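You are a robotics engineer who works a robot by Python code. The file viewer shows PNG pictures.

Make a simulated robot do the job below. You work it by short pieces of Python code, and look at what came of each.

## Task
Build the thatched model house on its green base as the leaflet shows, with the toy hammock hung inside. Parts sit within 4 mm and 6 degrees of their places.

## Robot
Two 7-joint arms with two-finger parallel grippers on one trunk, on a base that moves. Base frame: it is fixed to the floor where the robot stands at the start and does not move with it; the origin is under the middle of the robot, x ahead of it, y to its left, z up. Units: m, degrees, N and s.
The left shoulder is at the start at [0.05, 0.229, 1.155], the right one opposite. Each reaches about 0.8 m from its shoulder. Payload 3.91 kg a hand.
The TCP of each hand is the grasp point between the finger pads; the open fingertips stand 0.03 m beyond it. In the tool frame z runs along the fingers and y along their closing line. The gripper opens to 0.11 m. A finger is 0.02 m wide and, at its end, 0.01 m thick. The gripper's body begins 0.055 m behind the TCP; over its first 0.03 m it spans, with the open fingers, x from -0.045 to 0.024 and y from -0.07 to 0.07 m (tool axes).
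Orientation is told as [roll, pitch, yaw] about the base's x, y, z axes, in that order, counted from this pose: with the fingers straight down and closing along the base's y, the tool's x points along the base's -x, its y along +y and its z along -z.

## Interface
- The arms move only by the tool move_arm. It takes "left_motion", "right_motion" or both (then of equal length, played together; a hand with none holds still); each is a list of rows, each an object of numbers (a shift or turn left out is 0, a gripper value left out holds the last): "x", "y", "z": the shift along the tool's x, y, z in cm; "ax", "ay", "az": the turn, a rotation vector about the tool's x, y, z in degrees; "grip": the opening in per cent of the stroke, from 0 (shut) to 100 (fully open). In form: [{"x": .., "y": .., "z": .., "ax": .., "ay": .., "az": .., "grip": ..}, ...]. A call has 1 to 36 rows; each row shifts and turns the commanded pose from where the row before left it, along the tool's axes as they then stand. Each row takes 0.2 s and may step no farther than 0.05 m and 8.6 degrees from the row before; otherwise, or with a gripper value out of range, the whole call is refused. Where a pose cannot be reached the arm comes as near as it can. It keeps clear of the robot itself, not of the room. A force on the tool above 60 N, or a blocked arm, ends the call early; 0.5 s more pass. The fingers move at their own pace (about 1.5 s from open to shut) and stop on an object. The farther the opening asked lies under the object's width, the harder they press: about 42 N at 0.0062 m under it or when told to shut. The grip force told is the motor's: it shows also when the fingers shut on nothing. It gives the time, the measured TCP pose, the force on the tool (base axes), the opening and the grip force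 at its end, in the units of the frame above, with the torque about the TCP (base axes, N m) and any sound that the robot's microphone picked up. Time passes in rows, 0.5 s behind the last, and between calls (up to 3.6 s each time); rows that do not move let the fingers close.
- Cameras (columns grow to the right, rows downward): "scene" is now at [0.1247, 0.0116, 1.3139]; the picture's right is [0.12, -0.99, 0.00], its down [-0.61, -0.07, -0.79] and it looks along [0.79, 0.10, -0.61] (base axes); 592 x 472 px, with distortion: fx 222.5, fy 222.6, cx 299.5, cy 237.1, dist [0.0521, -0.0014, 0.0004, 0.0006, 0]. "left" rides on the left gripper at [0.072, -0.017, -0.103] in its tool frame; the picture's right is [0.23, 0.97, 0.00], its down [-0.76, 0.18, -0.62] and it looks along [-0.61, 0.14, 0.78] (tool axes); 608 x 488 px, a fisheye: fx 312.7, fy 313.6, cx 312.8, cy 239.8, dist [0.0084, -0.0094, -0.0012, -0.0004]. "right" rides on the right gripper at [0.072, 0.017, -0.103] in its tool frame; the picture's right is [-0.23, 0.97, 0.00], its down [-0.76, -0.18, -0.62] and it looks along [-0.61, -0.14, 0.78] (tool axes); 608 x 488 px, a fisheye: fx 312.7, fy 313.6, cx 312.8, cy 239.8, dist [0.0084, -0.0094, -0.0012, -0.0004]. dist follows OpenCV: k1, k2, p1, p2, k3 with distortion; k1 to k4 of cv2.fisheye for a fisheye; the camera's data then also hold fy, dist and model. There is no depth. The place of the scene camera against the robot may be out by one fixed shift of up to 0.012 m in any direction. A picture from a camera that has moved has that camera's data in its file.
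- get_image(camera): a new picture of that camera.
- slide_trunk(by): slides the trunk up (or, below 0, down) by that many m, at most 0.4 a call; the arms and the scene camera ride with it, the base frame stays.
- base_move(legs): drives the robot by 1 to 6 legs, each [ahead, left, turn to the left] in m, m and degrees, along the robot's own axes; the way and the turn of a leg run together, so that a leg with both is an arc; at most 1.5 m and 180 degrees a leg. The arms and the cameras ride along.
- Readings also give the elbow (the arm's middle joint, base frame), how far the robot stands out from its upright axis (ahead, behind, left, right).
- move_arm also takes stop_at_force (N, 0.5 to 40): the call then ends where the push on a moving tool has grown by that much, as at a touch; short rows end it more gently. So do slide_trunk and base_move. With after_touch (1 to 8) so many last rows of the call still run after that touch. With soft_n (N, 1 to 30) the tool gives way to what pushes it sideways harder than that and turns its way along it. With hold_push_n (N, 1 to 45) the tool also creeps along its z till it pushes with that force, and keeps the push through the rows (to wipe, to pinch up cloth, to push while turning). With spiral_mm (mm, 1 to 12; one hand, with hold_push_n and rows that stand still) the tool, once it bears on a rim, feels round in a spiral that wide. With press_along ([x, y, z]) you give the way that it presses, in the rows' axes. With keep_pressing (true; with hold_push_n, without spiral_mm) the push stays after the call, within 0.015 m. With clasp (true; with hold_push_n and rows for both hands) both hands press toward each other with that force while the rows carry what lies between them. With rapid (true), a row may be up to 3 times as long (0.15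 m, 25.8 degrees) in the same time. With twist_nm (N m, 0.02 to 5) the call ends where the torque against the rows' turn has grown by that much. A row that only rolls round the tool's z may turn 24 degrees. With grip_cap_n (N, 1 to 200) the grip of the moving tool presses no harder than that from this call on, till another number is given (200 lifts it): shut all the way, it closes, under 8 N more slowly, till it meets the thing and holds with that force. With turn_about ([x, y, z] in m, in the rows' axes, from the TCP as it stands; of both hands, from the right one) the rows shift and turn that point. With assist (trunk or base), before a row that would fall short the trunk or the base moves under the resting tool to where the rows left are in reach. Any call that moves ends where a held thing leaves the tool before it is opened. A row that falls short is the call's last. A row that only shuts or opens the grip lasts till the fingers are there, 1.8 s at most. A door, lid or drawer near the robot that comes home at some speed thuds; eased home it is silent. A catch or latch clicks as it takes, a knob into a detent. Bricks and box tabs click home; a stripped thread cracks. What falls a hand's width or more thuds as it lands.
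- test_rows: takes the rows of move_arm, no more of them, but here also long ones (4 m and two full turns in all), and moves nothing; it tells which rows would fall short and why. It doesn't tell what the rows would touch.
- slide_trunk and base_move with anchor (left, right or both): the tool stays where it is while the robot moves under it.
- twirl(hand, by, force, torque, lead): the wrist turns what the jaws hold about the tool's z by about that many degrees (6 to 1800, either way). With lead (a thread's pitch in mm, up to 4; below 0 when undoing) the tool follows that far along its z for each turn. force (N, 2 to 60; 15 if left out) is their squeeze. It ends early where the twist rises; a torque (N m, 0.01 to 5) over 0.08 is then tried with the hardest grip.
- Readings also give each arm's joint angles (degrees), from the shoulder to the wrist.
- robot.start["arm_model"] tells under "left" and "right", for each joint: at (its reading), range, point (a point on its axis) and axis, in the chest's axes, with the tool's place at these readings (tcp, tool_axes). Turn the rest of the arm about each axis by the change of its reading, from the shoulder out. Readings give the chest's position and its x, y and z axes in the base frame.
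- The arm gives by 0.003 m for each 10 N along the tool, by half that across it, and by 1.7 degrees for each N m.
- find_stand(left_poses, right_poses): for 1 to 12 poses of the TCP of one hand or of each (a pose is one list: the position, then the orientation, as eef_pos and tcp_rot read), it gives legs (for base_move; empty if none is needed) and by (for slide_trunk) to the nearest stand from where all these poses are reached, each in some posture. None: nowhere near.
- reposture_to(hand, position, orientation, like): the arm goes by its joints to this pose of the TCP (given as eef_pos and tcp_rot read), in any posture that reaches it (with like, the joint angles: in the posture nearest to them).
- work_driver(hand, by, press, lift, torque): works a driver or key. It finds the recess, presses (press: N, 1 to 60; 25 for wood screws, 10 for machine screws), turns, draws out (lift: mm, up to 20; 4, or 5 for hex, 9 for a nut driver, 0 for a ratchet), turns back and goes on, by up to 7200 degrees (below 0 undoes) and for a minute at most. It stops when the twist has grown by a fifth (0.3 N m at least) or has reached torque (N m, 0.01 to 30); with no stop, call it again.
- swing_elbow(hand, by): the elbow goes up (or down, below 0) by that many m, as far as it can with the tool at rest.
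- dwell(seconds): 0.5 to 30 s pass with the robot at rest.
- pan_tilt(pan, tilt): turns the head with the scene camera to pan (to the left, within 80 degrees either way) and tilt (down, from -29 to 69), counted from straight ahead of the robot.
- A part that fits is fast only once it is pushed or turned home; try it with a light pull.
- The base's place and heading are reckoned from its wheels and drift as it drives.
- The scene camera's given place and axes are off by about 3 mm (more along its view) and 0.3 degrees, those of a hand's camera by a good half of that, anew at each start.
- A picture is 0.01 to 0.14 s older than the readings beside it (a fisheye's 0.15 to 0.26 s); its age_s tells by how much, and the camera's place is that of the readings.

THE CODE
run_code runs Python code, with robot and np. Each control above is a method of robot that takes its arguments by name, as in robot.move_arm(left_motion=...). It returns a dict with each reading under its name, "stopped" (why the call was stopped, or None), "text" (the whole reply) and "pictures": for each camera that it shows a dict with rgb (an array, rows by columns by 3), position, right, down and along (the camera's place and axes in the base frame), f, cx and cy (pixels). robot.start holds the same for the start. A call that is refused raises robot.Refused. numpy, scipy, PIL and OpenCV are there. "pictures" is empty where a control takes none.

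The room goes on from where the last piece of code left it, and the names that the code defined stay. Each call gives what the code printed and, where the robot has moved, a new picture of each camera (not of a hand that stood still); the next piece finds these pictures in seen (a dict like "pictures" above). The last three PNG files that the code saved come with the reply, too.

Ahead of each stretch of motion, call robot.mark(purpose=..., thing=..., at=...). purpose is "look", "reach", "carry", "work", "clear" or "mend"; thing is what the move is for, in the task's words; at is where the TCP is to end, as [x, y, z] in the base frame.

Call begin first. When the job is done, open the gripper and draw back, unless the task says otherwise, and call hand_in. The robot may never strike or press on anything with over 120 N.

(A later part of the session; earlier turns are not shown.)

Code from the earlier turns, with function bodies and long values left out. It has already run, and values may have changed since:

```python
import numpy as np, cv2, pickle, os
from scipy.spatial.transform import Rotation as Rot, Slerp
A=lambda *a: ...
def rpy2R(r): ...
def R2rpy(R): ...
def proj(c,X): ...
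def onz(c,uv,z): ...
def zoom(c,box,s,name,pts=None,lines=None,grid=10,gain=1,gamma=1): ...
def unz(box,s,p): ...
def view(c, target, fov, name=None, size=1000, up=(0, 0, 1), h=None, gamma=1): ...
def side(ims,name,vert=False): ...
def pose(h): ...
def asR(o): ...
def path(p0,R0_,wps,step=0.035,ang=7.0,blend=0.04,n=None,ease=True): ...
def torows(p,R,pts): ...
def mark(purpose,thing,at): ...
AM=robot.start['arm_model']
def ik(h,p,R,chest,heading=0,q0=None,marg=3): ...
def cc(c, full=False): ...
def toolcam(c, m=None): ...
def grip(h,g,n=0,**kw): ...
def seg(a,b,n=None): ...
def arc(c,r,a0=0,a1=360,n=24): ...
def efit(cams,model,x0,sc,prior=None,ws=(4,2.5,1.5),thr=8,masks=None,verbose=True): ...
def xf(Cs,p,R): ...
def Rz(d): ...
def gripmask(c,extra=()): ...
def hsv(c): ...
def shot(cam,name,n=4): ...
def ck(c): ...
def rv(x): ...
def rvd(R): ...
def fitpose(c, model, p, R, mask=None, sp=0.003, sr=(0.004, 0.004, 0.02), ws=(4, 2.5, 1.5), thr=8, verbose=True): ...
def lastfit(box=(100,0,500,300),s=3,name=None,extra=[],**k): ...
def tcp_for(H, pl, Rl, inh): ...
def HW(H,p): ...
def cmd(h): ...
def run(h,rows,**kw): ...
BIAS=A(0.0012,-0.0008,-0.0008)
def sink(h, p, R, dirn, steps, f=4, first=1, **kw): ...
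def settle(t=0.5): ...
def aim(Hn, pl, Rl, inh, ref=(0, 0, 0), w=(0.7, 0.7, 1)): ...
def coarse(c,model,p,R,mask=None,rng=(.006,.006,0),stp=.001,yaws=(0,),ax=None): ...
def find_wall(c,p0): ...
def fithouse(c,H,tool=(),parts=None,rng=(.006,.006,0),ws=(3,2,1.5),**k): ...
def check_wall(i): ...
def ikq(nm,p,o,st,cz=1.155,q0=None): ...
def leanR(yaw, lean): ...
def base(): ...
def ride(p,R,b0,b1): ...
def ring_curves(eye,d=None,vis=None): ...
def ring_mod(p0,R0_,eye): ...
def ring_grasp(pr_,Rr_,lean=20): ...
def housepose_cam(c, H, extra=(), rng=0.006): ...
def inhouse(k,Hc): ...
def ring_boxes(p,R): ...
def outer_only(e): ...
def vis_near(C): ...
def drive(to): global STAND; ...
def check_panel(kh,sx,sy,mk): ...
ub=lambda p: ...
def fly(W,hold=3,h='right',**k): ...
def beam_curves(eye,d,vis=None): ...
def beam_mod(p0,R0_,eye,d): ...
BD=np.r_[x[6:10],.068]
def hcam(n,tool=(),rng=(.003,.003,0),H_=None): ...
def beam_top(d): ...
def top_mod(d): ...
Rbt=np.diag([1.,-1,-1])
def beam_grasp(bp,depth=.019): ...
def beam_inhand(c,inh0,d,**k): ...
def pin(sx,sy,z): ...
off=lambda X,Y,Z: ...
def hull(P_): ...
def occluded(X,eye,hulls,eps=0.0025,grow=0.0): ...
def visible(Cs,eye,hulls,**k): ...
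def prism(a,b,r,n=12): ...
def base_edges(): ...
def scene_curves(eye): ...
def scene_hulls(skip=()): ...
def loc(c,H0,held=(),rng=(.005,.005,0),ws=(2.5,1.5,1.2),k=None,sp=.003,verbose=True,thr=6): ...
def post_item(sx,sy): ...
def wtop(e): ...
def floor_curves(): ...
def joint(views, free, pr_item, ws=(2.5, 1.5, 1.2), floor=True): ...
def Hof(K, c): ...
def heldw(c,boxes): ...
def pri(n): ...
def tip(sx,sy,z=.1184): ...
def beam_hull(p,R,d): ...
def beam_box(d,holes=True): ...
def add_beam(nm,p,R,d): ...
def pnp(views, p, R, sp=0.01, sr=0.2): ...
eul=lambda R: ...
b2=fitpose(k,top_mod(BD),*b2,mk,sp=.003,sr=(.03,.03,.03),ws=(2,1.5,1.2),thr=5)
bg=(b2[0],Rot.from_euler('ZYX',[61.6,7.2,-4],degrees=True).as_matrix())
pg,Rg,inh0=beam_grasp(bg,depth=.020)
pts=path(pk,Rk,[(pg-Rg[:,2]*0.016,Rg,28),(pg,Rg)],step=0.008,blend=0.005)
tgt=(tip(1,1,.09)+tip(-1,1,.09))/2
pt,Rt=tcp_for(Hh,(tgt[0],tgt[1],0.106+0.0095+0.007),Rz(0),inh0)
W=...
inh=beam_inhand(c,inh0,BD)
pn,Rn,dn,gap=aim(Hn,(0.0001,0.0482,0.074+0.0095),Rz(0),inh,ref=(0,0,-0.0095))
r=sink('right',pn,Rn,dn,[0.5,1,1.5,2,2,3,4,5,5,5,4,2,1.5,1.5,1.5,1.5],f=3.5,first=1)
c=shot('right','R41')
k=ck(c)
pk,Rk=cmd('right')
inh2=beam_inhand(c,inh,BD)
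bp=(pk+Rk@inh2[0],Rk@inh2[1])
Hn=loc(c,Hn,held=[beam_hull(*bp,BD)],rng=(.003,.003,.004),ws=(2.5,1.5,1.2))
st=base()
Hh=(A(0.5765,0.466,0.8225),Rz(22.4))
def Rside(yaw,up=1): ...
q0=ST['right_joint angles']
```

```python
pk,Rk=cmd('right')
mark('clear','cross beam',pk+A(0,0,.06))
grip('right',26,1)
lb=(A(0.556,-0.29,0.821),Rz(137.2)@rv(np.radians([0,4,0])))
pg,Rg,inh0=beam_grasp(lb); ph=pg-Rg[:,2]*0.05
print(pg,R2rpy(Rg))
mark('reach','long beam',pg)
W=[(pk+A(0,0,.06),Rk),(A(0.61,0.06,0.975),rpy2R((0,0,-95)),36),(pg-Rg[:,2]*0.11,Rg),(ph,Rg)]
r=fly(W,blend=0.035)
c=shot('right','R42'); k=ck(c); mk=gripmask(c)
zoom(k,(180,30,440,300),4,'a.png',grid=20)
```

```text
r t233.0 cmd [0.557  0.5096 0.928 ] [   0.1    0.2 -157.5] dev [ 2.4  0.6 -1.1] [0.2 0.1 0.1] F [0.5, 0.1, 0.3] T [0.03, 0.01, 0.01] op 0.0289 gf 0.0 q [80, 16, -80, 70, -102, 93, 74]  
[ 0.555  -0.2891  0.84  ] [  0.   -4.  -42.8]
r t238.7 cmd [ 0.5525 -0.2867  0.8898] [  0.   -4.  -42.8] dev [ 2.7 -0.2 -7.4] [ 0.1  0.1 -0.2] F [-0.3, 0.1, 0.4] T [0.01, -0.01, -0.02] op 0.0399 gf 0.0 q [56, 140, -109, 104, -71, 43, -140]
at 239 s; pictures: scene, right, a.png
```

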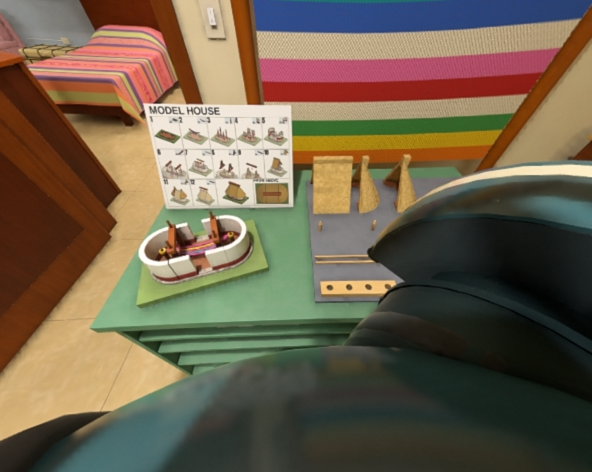

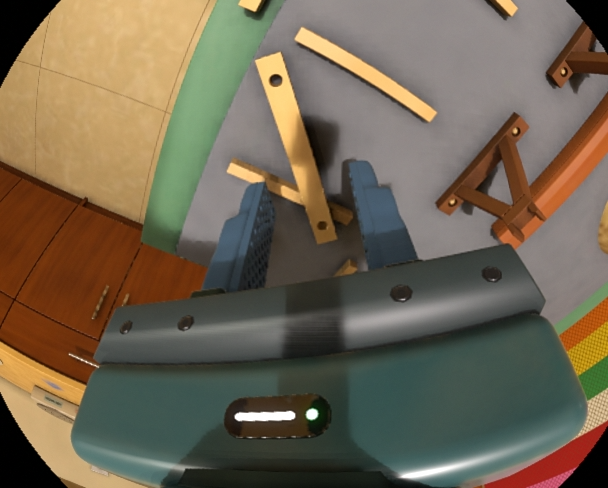

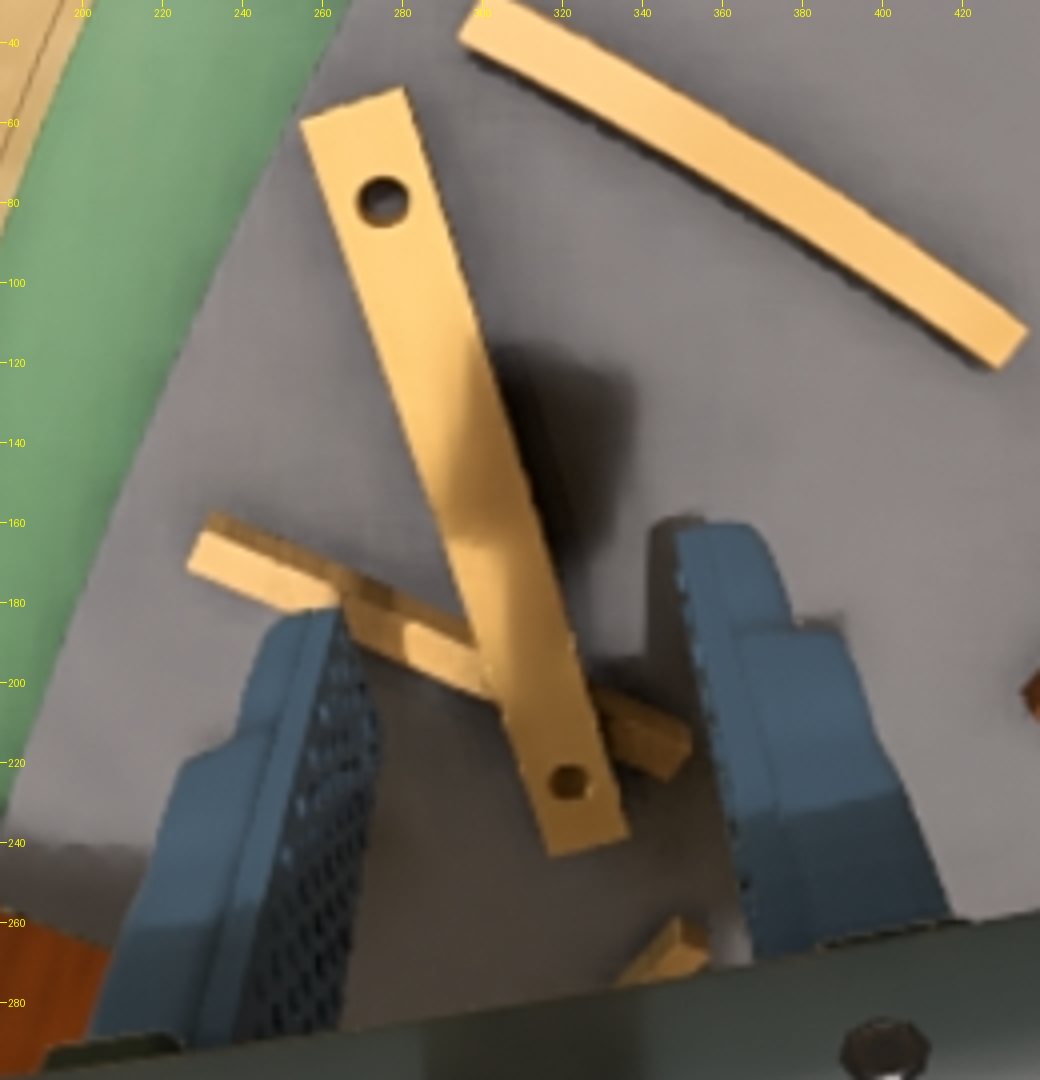

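```python
print(ST['right_eef_pos'],CMD['right'][0],ST['chest position'],ST['right_joint angles'],c['cmd'][0]); print(r['text'])
box=(180,30,440,300)
U=lambda p: unz(box,4,p)
LD=A(0.124,0.0138,0.0095,0.0035,0.096); l,w=LD[0]/2,LD[1]/2
L=[((l,w,0),U((301,121))),((l,-w,0),U((404,87))),((-l,w,0),U((550,857))),((-l,-w,0),U((630,836))),((.048,0,0),U((383,201))),((-.048,0,0),U((568,782)))]
lb=pnp([(k,L)],*lb); print(lb[0],eul(lb[1]))
def fit_beam_dims(k,bp,d,mk):
    pr=A([.003]*3+[.03]*3+[.003,.001,.0005])
    def m(x,i):
        dd=d.copy(); dd[0]+=x[6]; dd[1]+=x[7]; dd[3]+=x[8]; n0=beam_top(d); l,w=dd[0]/2,dd[1]/2
        C=[seg((-l*.95,s*w,0),(l*.95,s*w,0),50) for s in(-1,1)]+[seg((s*l,-w*.8,0),(s*l,w*.8,0),8) for s in(-1,1)]+[arc((s*dd[4]/2,0,0),dd[3],0,345,24) for s in(-1,1)]
        return xf(C,bp[0]+x[:3],rv(x[3:6])@bp[1])
    x=efit([k],m,np.zeros(9),pr,prior=pr,masks=[mk],ws=(3,2,1.5,1.2),thr=5); dd=d.copy(); dd[0]+=x[6]; dd[1]+=x[7]; dd[3]+=x[8]
    fitpose.cam=k; fitpose.curves=m(x,0); return (bp[0]+x[:3],rv(x[3:6])@bp[1]),dd
lb,LD=fit_beam_dims(k,lb,LD,mk); print(lb[0],eul(lb[1]),LD,efit.sd.round(4))
lastfit(box,4,'a.png')
```

```text
[0.5552, -0.2869, 0.8824] [ 0.5525 -0.2867  0.8898] [0.1168, 0.1736, 1.1568] [56.0, 140.0, -109.4, 103.6, -71.1, 42.8, -140.3] [ 0.5525 -0.2867  0.8898]
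time_s: 238.7
left_eef_pos: [0.2639, 0.6155, 1.0298]
left_tcp_rot: [0.3, -50.0, -27.5]
left_force: [0.0, -0.3, 0.3]
left_mean force: [0.27, 0.19, -0.29]
left_ft_torque: [0.01, -0.03, 0.03]
left_opening: 0.1099
left_finger_force: 0.0
left_joint angles: [53.6, 75.8, -50.2, 119.7, 113.4, -55.9, -38.7]
left_elbow: [-0.1635, 0.6378, 1.1127]
right_eef_pos: [0.5552, -0.2869, 0.8824]
right_tcp_rot: [0.0, -3.8, -43.0]
right_force: [-0.3, 0.1, 0.4]
right_mean force: [-0.15, -0.24, 0.16]
right_ft_torque: [0.01, -0.01, -0.02]
right_opening: 0.0399
right_finger_force: 0.0
right_joint angles: [56.0, 140.0, -109.4, 103.6, -71.1, 42.8, -140.3]
right_elbow: [0.3268, -0.2374, 1.2776]
right joints allow a turn about the tool's z of: [360.0, -30.0]
trunk travel left (down, up): [-0.376, 0.127]
robot x, y, heading: [0.1164, 0.1742, 45.1]
stands out: [0.487, 0.295, 0.594, 0.678]
chest position: [0.1168, 0.1736, 1.1568]
chest axes: [[0.7099, 0.7043, 0.0], [-0.7043, 0.7099, 0.0], [0.0, 0.0, 1.0]]
head pan, tilt: [-42.0, 48.0]
  pnp rms px 0.18
[ 0.5504 -0.2917  0.8266] [139.4   5.1   4.4]
efit n [130] med|r| [0.11] inl [130]
[ 0.5505 -0.2917  0.827 ] [139.4   4.9   4.4] [0.124  0.014  0.0095 0.0035 0.096 ] [0.0001 0.0002 0.0008 0.0213 0.0193 0.003  0.0003 0.0001 0.0001]
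at 239 s; pictures: a.png
```

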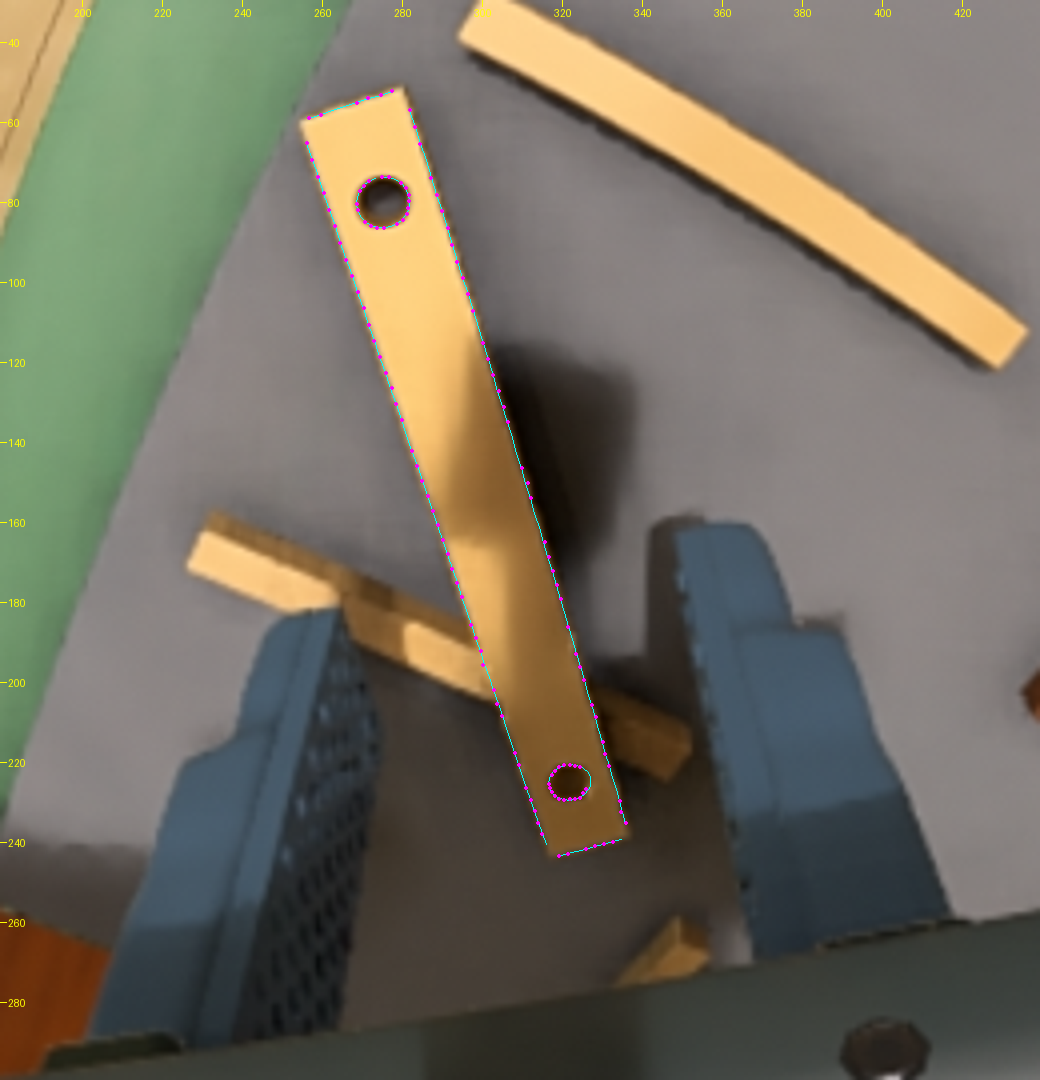

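```python
zt=lb[0][2]-0.0095+0.003
for uv in [(230,162),(281,185),(300,193),(352,215)]:
    X=onz(k,uv,zt); print(uv,((lb[1].T@(X-lb[0]))*1000).round(1))
# other parts seen from here (height of mat in this frame)
zm=lb[0][2]-0.0095-0.062*np.sin(np.radians(4.9))-0.0005; print(zm)
zoom(k,(420,10,608,260),4,'a.png',grid=20,gamma=.8)
```

```text
(230, 162) [ 8.6 42.6 -9.1]
(281, 185) [-16.6  17.8  -9.4]
(300, 193) [-25.8   8.   -9.4]
(352, 215) [-52.7 -21.1  -9.5]
0.8116740772587085
at 239 s; pictures: a.png
```

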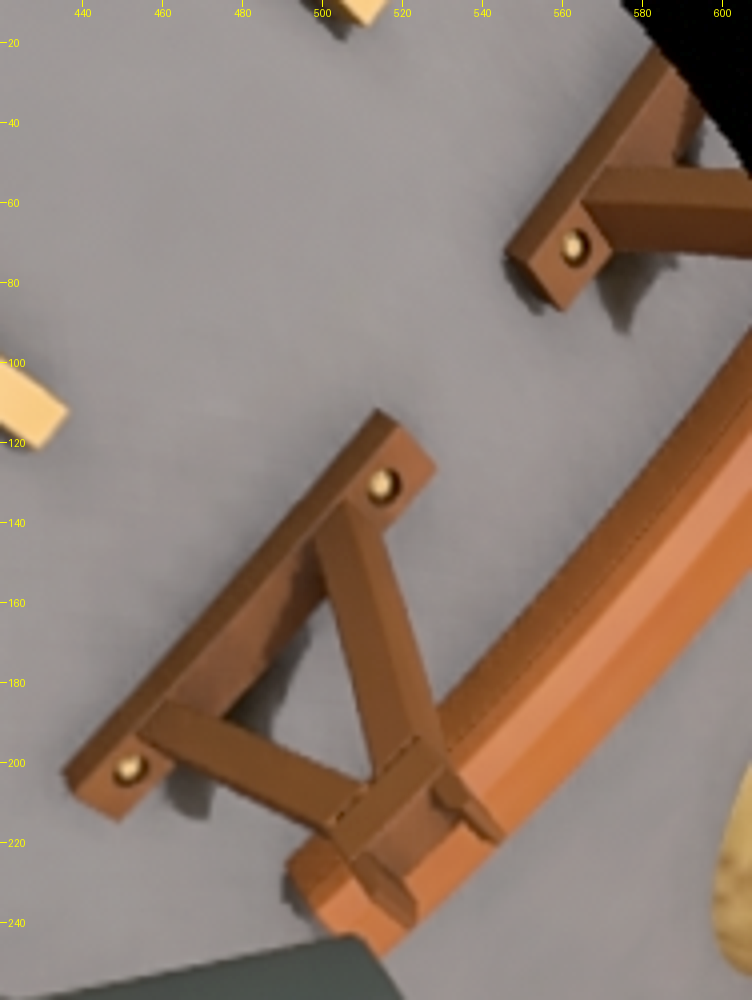

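```python
bg=(lb[0],Rot.from_euler('ZYX',[139.4,4.9,3.8],degrees=True).as_matrix())
Rg=bg[1]@Rbt.T; inh0=(A(-0.004,0,0.021),Rbt); pg=bg[0]-Rg@inh0[0]
mark('reach','long beam',pg)
_cmd=cmd
def cmd(h):
    p,R=pose(h)
    if h in CMD:
        q,Q=CMD[h]
        if np.linalg.norm(p-q)<0.014 and Rot.from_matrix(Q@R.T).magnitude()<0.04: return q,Q
        print('(resync',h,((p-q)*1000).round(1),')')
    CMD[h]=(p,R); return p,R
pk,Rk=cmd('right'); BIAS[:]=pose('right')[0]-pk
pts=path(pk,Rk,[(pg-Rg[:,2]*0.018,Rg,25),(pg,Rg)],step=0.008,blend=0.005)
r=run('right',torows(pk,Rk,pts)+[{}],stop_at_force=4)
c=shot('right','R43'); t=toolcam(c)
def beam_top2(d):
    l,w=d[0]/2,d[1]/2
    return [seg((-l*.95,s*w,0),(l*.95,s*w,0),50) for s in(-1,1)]+[seg((s*l,-w*.8,0),(s*l,w*.8,0),8) for s in(-1,1)]+[arc((s*d[4]/2,0,0),d[3],0,345,24) for s in(-1,1)]
def mod2(d): C=beam_top2(d); return lambda p,R,e: xf(C,p,R)
mk=gripmask(c); p0,Q0=coarse(t,mod2(LD),*inh0,mk,rng=(.004,.004,.007))
ih=fitpose(t,mod2(LD),p0,Q0,mk,sp=.003,sr=.03,ws=(3,2,1.5,1.2),thr=5); print(ih[0]*1000,rvd(ih[1]@Rbt.T))
lastfit((200,40,420,300),4,'a.png')
```

```text
r t240.9 cmd [ 0.547  -0.2869  0.8475] [ -3.8  -4.9 -40.6] dev [ 0.8  0.4 -4.7] [ 0.  -0.1 -0.2] F [0.3, 0.0, 0.0] T [0.0, 0.01, -0.01] op 0.028 gf 0.0 q [54, 134, -115, 104, -78, 36, -134]  
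  coarse [-2.  0.  7.] 0 3.63
efit n [64] med|r| [0.13] inl [64]
  shift mm [ 0.87  0.79 -5.33] turn [ 0.61 -1.31 -0.45] sd [0.14 0.14 0.85] [1.56 1.1  0.17]
[-5.127   0.7896 22.6678] [ 0.6092 -1.3114 -0.4494]
at 241 s; pictures: scene, right, a.png
```

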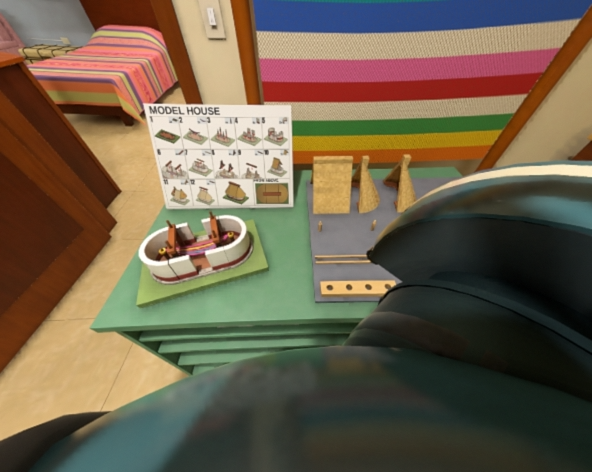

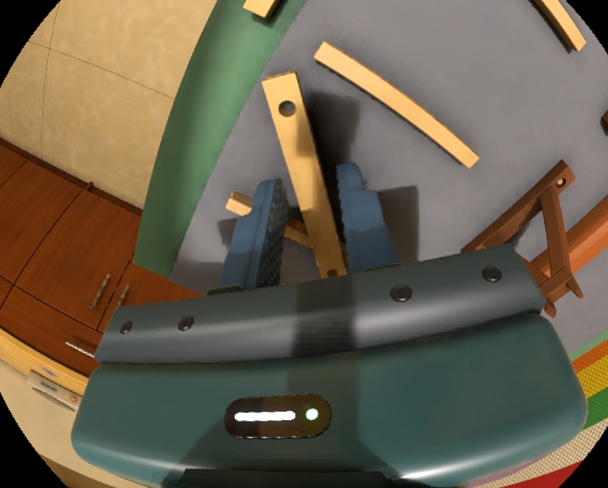

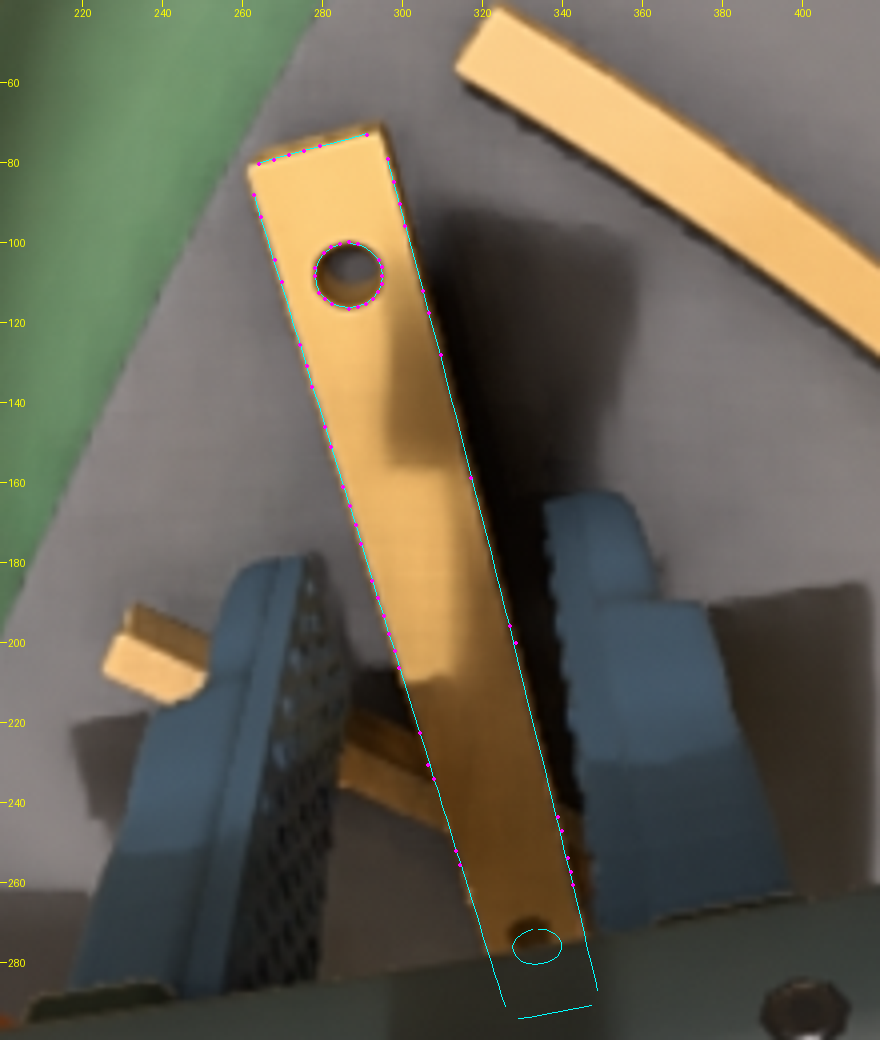

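```python
r=run('right',[{'z':0.35}]); 
r=grip('right',0,1,grip_cap_n=30)
assert 0.010<r['right_opening']<0.016
tgt=(tip(1,1,.1)+tip(1,-1,.1))/2; print(tgt)
inh0=(A(-0.005,0,0.0205),Rbt)
pt,Rt=tcp_for(Hh,(tgt[0],tgt[1],0.106+0.0095+0.009),Rz(90),inh0); print(pt,R2rpy(Rt))
mark('carry','long beam',pt-A(0,0,0.031))
pk,Rk=cmd('right')
W=[(pk+A(0.01,0.02,.115),rpy2R((0,0,-48))),(A(0.61,0.06,0.985),rpy2R((0,0,-62))),(pt+A(0,-.04,.04),Rt),(pt+A(0,0,.025),Rt),(pt,Rt)]
r=fly(W,blend=0.04)
c=shot('right','R44'); k=ck(c); pk,Rk=cmd('right')
def beam_inhand2(c,inh0,d,md=None):
    t=toolcam(c); mk=gripmask(c); mk[236:277,303:324]=False
    r=fitpose(t,md or mod2(d),*inh0,mk,sp=(.002,.0004,.002),sr=(.005,.01,.004),ws=(4,2.5,1.5,1.2),thr=5); print('  in hand',(r[0]*1000).round(2),rvd(r[1]@Rbt.T).round(2)); return r
inh=beam_inhand2(c,inh0,LD)
lastfit((230,50,400,290),4,'b.png')
bp=(pk+Rk@inh[0],Rk@inh[1])
Hn=loc(c,Hh,held=[beam_hull(*bp,LD)],rng=(.006,.006,.006),ws=(3,2,1.5,1.2))
print('beam in house',(Hn[1].T@(bp[0]-Hn[0])*1000).round(1),eul(Hn[1].T@bp[1]))
lastfit((90,0,460,300),3.2,'a.png',extra=xf(beam_top2(LD),*bp))
```

```text
r t241.4 cmd [ 0.5471 -0.2872  0.844 ] [ -3.8  -4.9 -40.6] dev [ 0.8  0.2 -1.8] [ 0.  -0.1 -0.2] F [0.7, -0.2, 2.8] T [0.04, -0.04, 0.0] op 0.028 gf 0.1 q [54, 134, -116, 103, -78, 35, -134]  
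r t242.9 cmd [ 0.5471 -0.2872  0.844 ] [ -3.8  -4.9 -40.6] dev [ 0.7  0.2 -2.3] [ 0.1 -0.2 -0.2] F [1.3, 0.9, 3.0] T [0.07, -0.06, 0.0] op 0.0135 gf 23.3 q [54, 134, -116, 103, -78, 35, -134]  
[0.0345 0.0003 0.0875]
[0.6064 0.4841 0.9675] [  0.    0.  -67.6]
r t249.1 cmd [0.6064 0.4841 0.9675] [  0.    0.  -67.6] dev [ 1.8 -0.7 -1.2] [ 0.1 -0.1  0.1] F [-0.2, -0.7, -0.2] T [0.02, 0.01, 0.01] op 0.0134 gf 23.2 q [82, 22, -76, 69, -101, 97, -22]  
efit n [52] med|r| [0.12] inl [52]
  shift mm [-0.67 -0.15 -0.69] turn [ 0.    0.07 -0.02] sd [0.13 0.12 0.61] [0.29 0.5  0.11]
  in hand [-5.67 -0.15 19.81] [ 0.    0.07 -0.02]
  coarse [ 1. -1.  1.] 0 2.6
efit n [406] med|r| [0.15] inl [395]
  shift mm [-0.08 -0.19  0.56] turn [-0.21  0.14 -0.14] sd [0.04 0.06 0.08] [0.06 0.04 0.03]
  house [0.5774 0.4648 0.8241] [-0.18  0.18 22.26]
beam in house [ 33.5   0.9 123.8] [90.2 -0.2 -0.2]
at 249 s; pictures: scene, right, b.png, a.png
```

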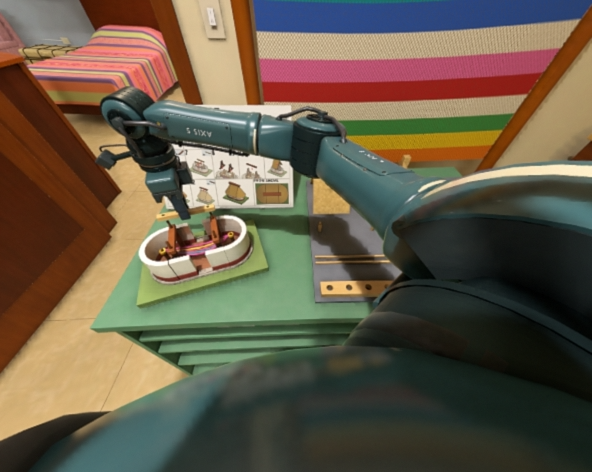

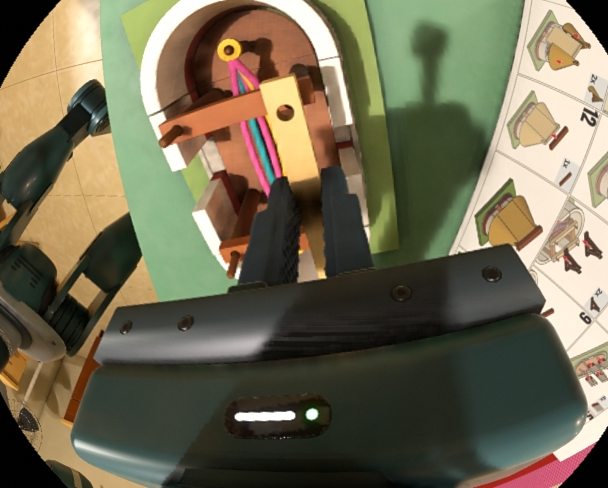

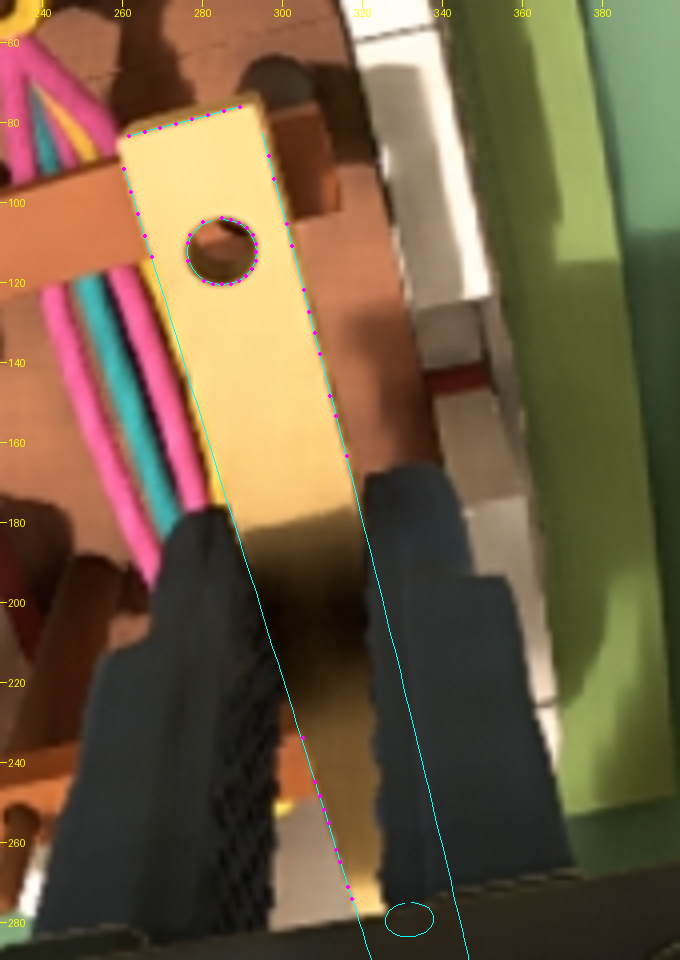

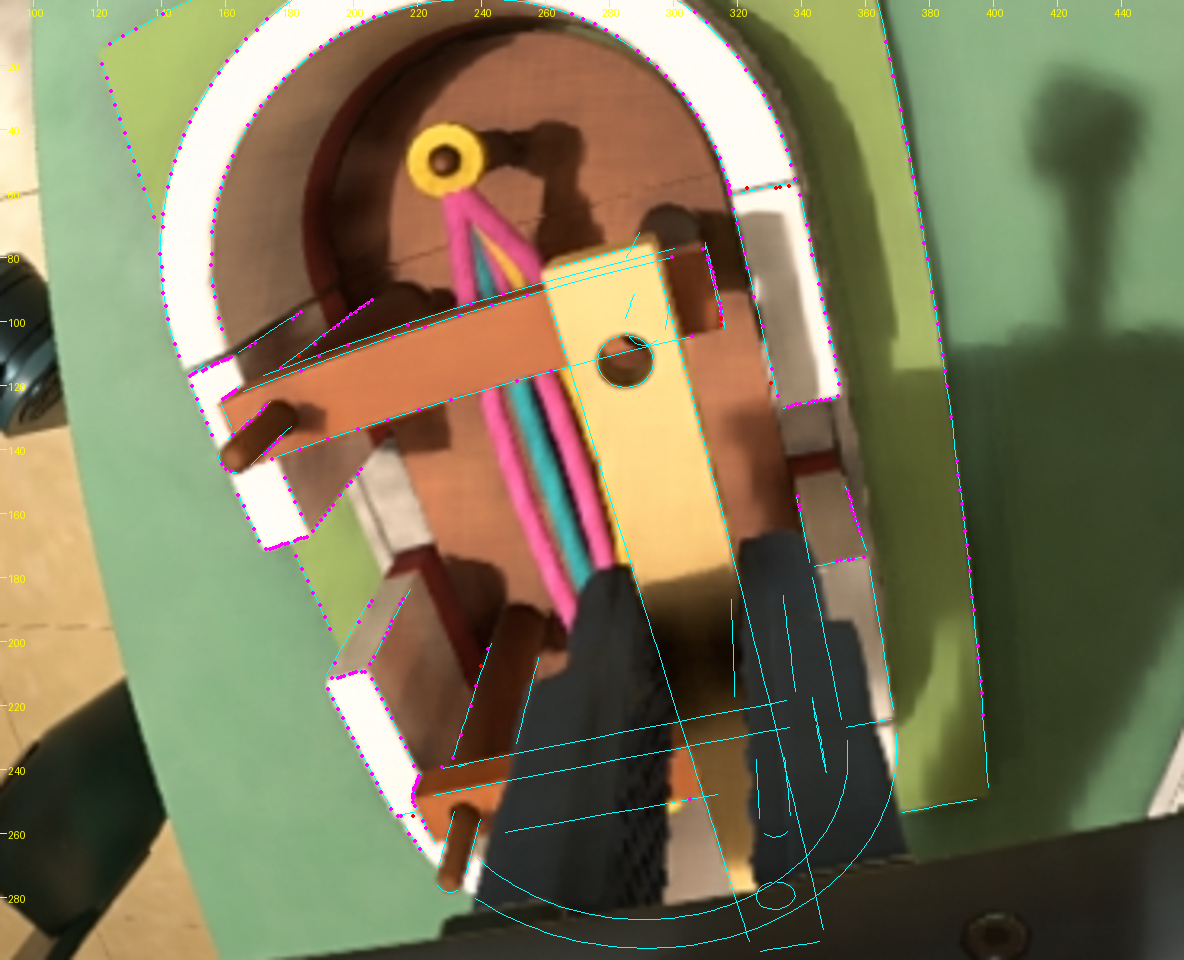

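```python
pn,Rn,dn,gap=aim(Hn,(0.0344,0.0002,0.0838+0.0095),Rz(90),inh,ref=(0,0,-0.0095))
r=sink('right',pn,Rn,dn,[2,2,2,1.5,1.5,2,3,4,4,4,2,1.5,1.5,1.5,1.5,1.5],f=3.5,first=2)
settle()
c=shot('right','R45'); k=ck(c); pk,Rk=cmd('right')
inh2=beam_inhand2(c,inh,LD); bp=(pk+Rk@inh2[0],Rk@inh2[1])
Hn=loc(c,Hn,held=[beam_hull(*bp,LD)],rng=(.003,.003,.004),ws=(2.5,1.5,1.2))
print('beam in house',(Hn[1].T@(bp[0]-Hn[0])*1000).round(1),eul(Hn[1].T@bp[1])); print(ST['right_force'])
zoom(k,(150,50,400,300),4,'b.png',grid=20,gamma=.8)
cl=shot('left','L45'); v=view(cc(cl),HW(Hn,(0,0,.07)),36,'a.png',size=1000,h=700)
```

```text
corr [ 1.1  -0.22 -0.02] [-0.2   0.08 -0.15] ref shift (house) [ 0.85 -0.7   0.  ] gap 30.5
  stop; left to go [-0.  -0.  -7.5]
r t252.7 cmd [0.6074 0.4838 0.9395] [ -0.1  -0.2 -67.8] dev [ 0.1 -1.2 -2.7] [ 0.1 -0.2  0.3] F [-0.1, 1.0, 0.9] T [0.0, -0.01, 0.01] op 0.0134 gf 23.0 q [80, 22, -78, 68, -102, 94, -23] STOP stopped in row 15 (right hand): the force on the tool changed by as much as was asked; the commanded pose now  
efit n [43] med|r| [0.12] inl [43]
  shift mm [ 0.11 -0.02  0.2 ] turn [ 0.01 -0.07  0.05] sd [0.15 0.14 0.73] [0.29 0.5  0.12]
  in hand [-5.57 -0.16 20.01] [0.01 0.   0.03]
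  coarse [1. 1. 2.] 0 2.43
efit n [384] med|r| [0.15] inl [375]
  shift mm [-0.21  0.31 -0.19] turn [ 0.08  0.01 -0.2 ] sd [0.05 0.06 0.07] [0.05 0.04 0.03]
  house [0.5782 0.4661 0.8259] [-0.11  0.17 22.06]
beam in house [33.2 -0.4 93.7] [90.2  0.1 -0. ]
[-0.1, 0.5, 1.3]
at 253 s; pictures: scene, right, b.png, a.png
```

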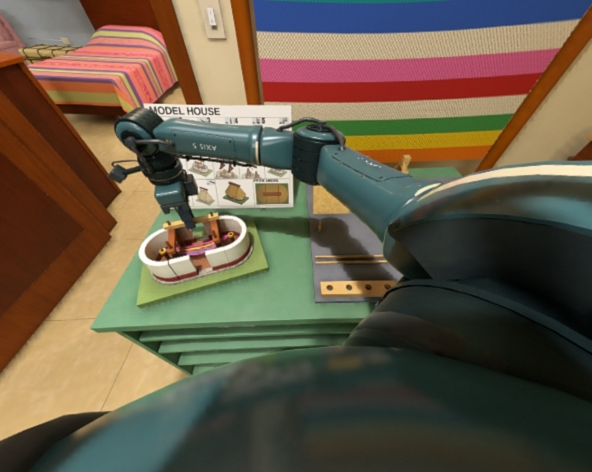

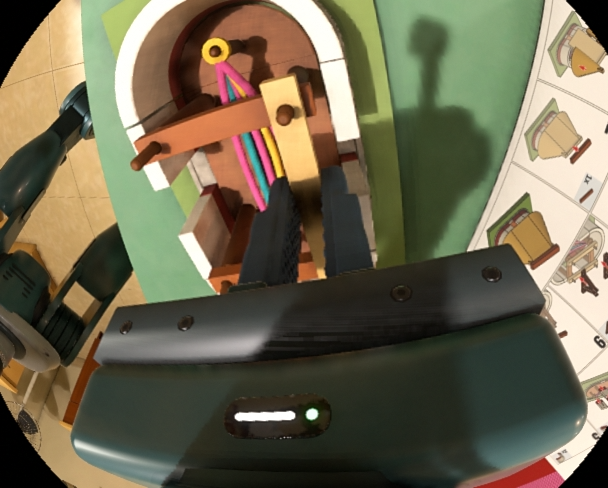

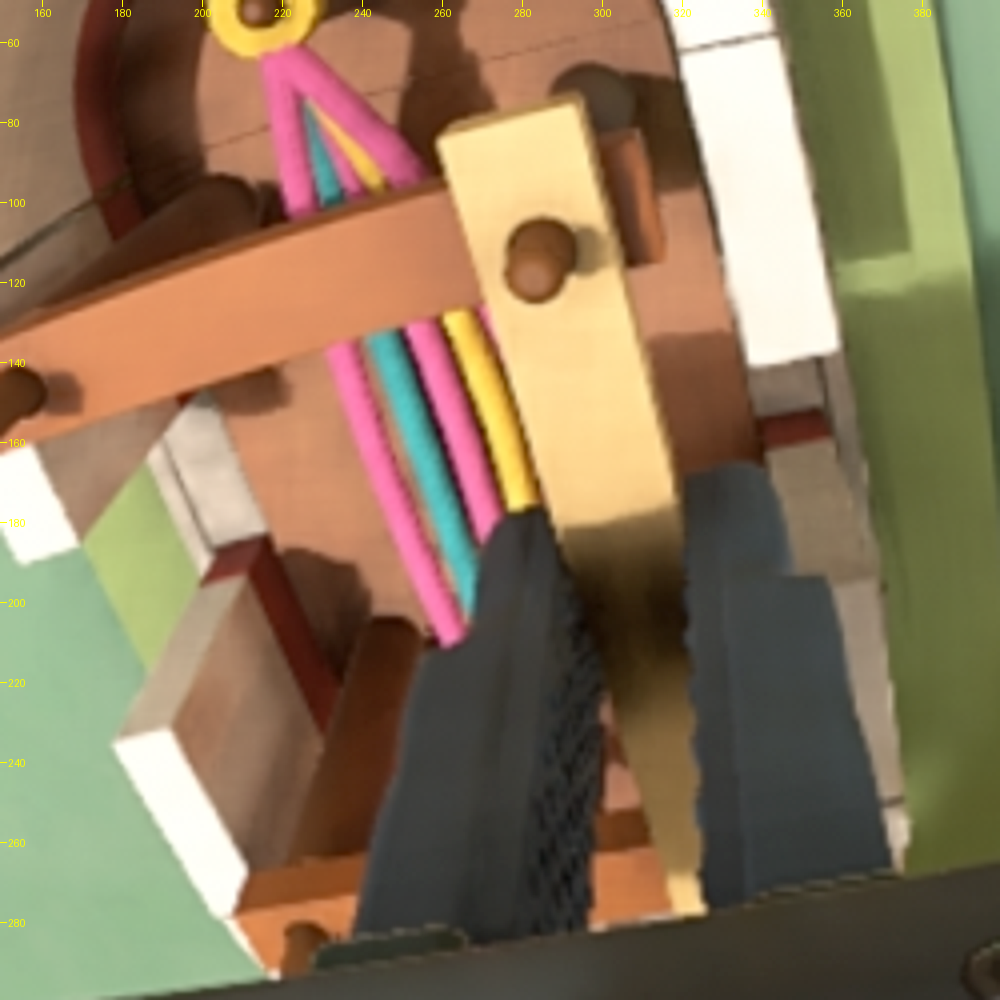

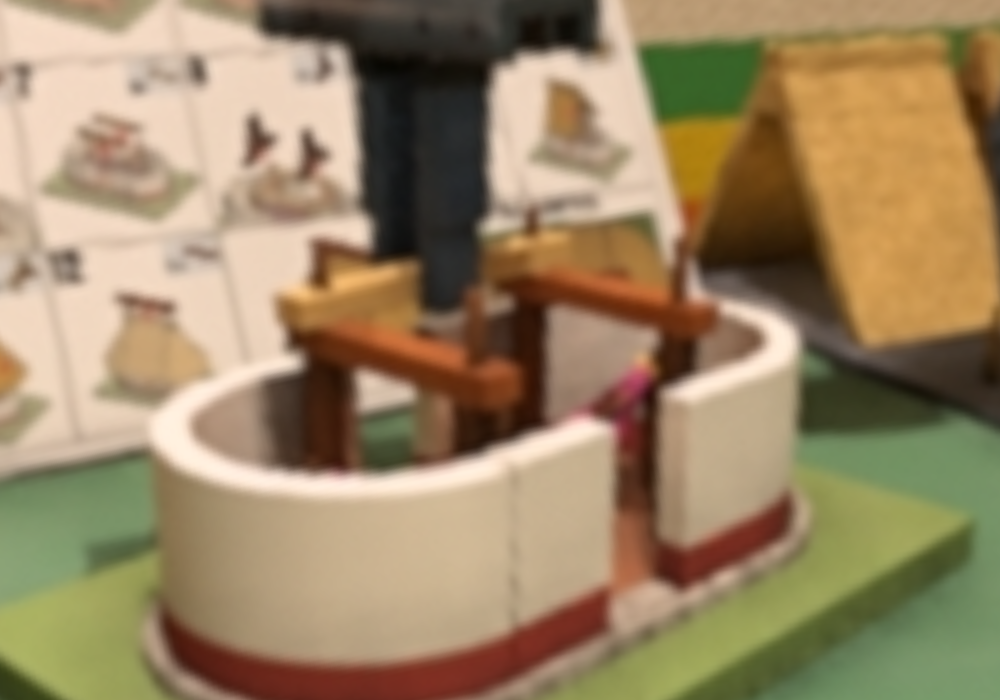

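```python
add_beam('lb1',(0.0338,0.0,0.0933),Rz(90),LD)
Xb=A(0.4765,-0.168,0.808); ims=[]
for n in PICS:
    c_=PICS[n]
    try: k_=ck(c_) if ('cmd' in c_ and c_['cam']=='right') else cc(c_)
    except Exception as e: k_=cc(c_)
    uv=proj(k_,Xb); d=np.linalg.norm(k_['position']-Xb)
    if 0<uv[0]<600 and 0<uv[1]<470 and d<0.65 and (Xb-k_['position'])@A(k_['along'])>0: print(n,uv.round(0),round(d,2),k_['position'].round(2))
```

```text
S0 [387. 317.] 0.64 [0.12 0.01 1.31]
L0 [17. 89.] 0.59 [0.38 0.28 1.18]
L3 [270. 105.] 0.55 [0.36 0.32 1.04]
R2 [132.  22.] 0.41 [0.45 0.04 1.16]
R3 [109. 236.] 0.48 [0.54 0.18 1.13]
R4 [241. 303.] 0.57 [0.63 0.34 1.03]
R4c [241. 303.] 0.57 [0.63 0.34 1.03]
R5 [244. 334.] 0.52 [0.64 0.31 0.94]
R6 [243. 352.] 0.51 [0.64 0.3  0.9 ]
R11 [264. 322.] 0.47 [0.49 0.21 1.08]
R12 [261. 347.] 0.44 [0.49 0.21 1.04]
Rp1 [262. 307.] 0.43 [0.49 0.16 1.07]
Rp2 [261. 284.] 0.39 [0.49 0.12 1.07]
Rp3 [260. 256.] 0.36 [0.5  0.07 1.07]
Rw0 [271. 368.] 0.47 [0.6  0.23 1.03]
Rw1 [256. 349.] 0.43 [0.61 0.18 1.03]
Rw2 [232. 312.] 0.37 [0.61 0.1  1.03]
Rw3 [211. 279.] 0.33 [0.62 0.04 1.03]
R22 [312. 376.] 0.44 [ 0.75 -0.31  1.12]
R23 [230. 429.] 0.57 [ 0.9  -0.39  1.12]
S25 [389. 307.] 0.58 [0.24 0.02 1.3 ]
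R27 [266. 460.] 0.58 [ 0.95 -0.33  1.09]
S28 [389. 307.] 0.58 [0.24 0.02 1.3 ]
S29 [389. 307.] 0.58 [0.24 0.02 1.3 ]
R30 [400. 454.] 0.46 [ 0.86 -0.24  1.05]
R35 [253. 234.] 0.23 [ 0.54 -0.04  0.99]
R39 [237. 274.] 0.26 [ 0.65 -0.05  0.97]
at 253 s; pictures: none, as the robot has not moved
```

```python
ims=[]
for n in ('S25','R2','R35','R39','R42'):
    c_=PICS[n]; k_=ck(c_) if ('cmd' in c_ and c_['cam']=='right') else cc(c_)
    d=np.linalg.norm(k_['position']-Xb)
    ims.append(view(k_,Xb,np.degrees(2*np.arctan(0.085/d)),size=560,h=400)['rgb'])
side([np.hstack(ims[:2]),np.hstack(ims[2:4]),np.hstack([ims[4],ims[4]*0])],'a.png',vert=True)
pk,Rk=cmd('right')
def trial(W,verbose=True):
    # long rows: one per waypoint
    rows=torows(pk,Rk,[(A(w[0]),asR(w[1]),None) for w in W]); r=robot.test_rows(right_motion=rows)
    if verbose: print({k:v for k,v in r.items() if k not in('pictures',)})
    return r
pgB=A(0.4765,-0.168,0.834); RB=rpy2R((0,0,-84.6))
pre=[(pk+A(0,0,.04),Rk),(A(0.6,0.06,0.97),RB),(pgB+A(0,0,.08),RB),(pgB,RB)]
trial(pre)
```

```text
{'stopped': None, 'text': 'every row is in reach', 'every row is in reach': ''}
at 253 s; pictures: scene, a.png
```

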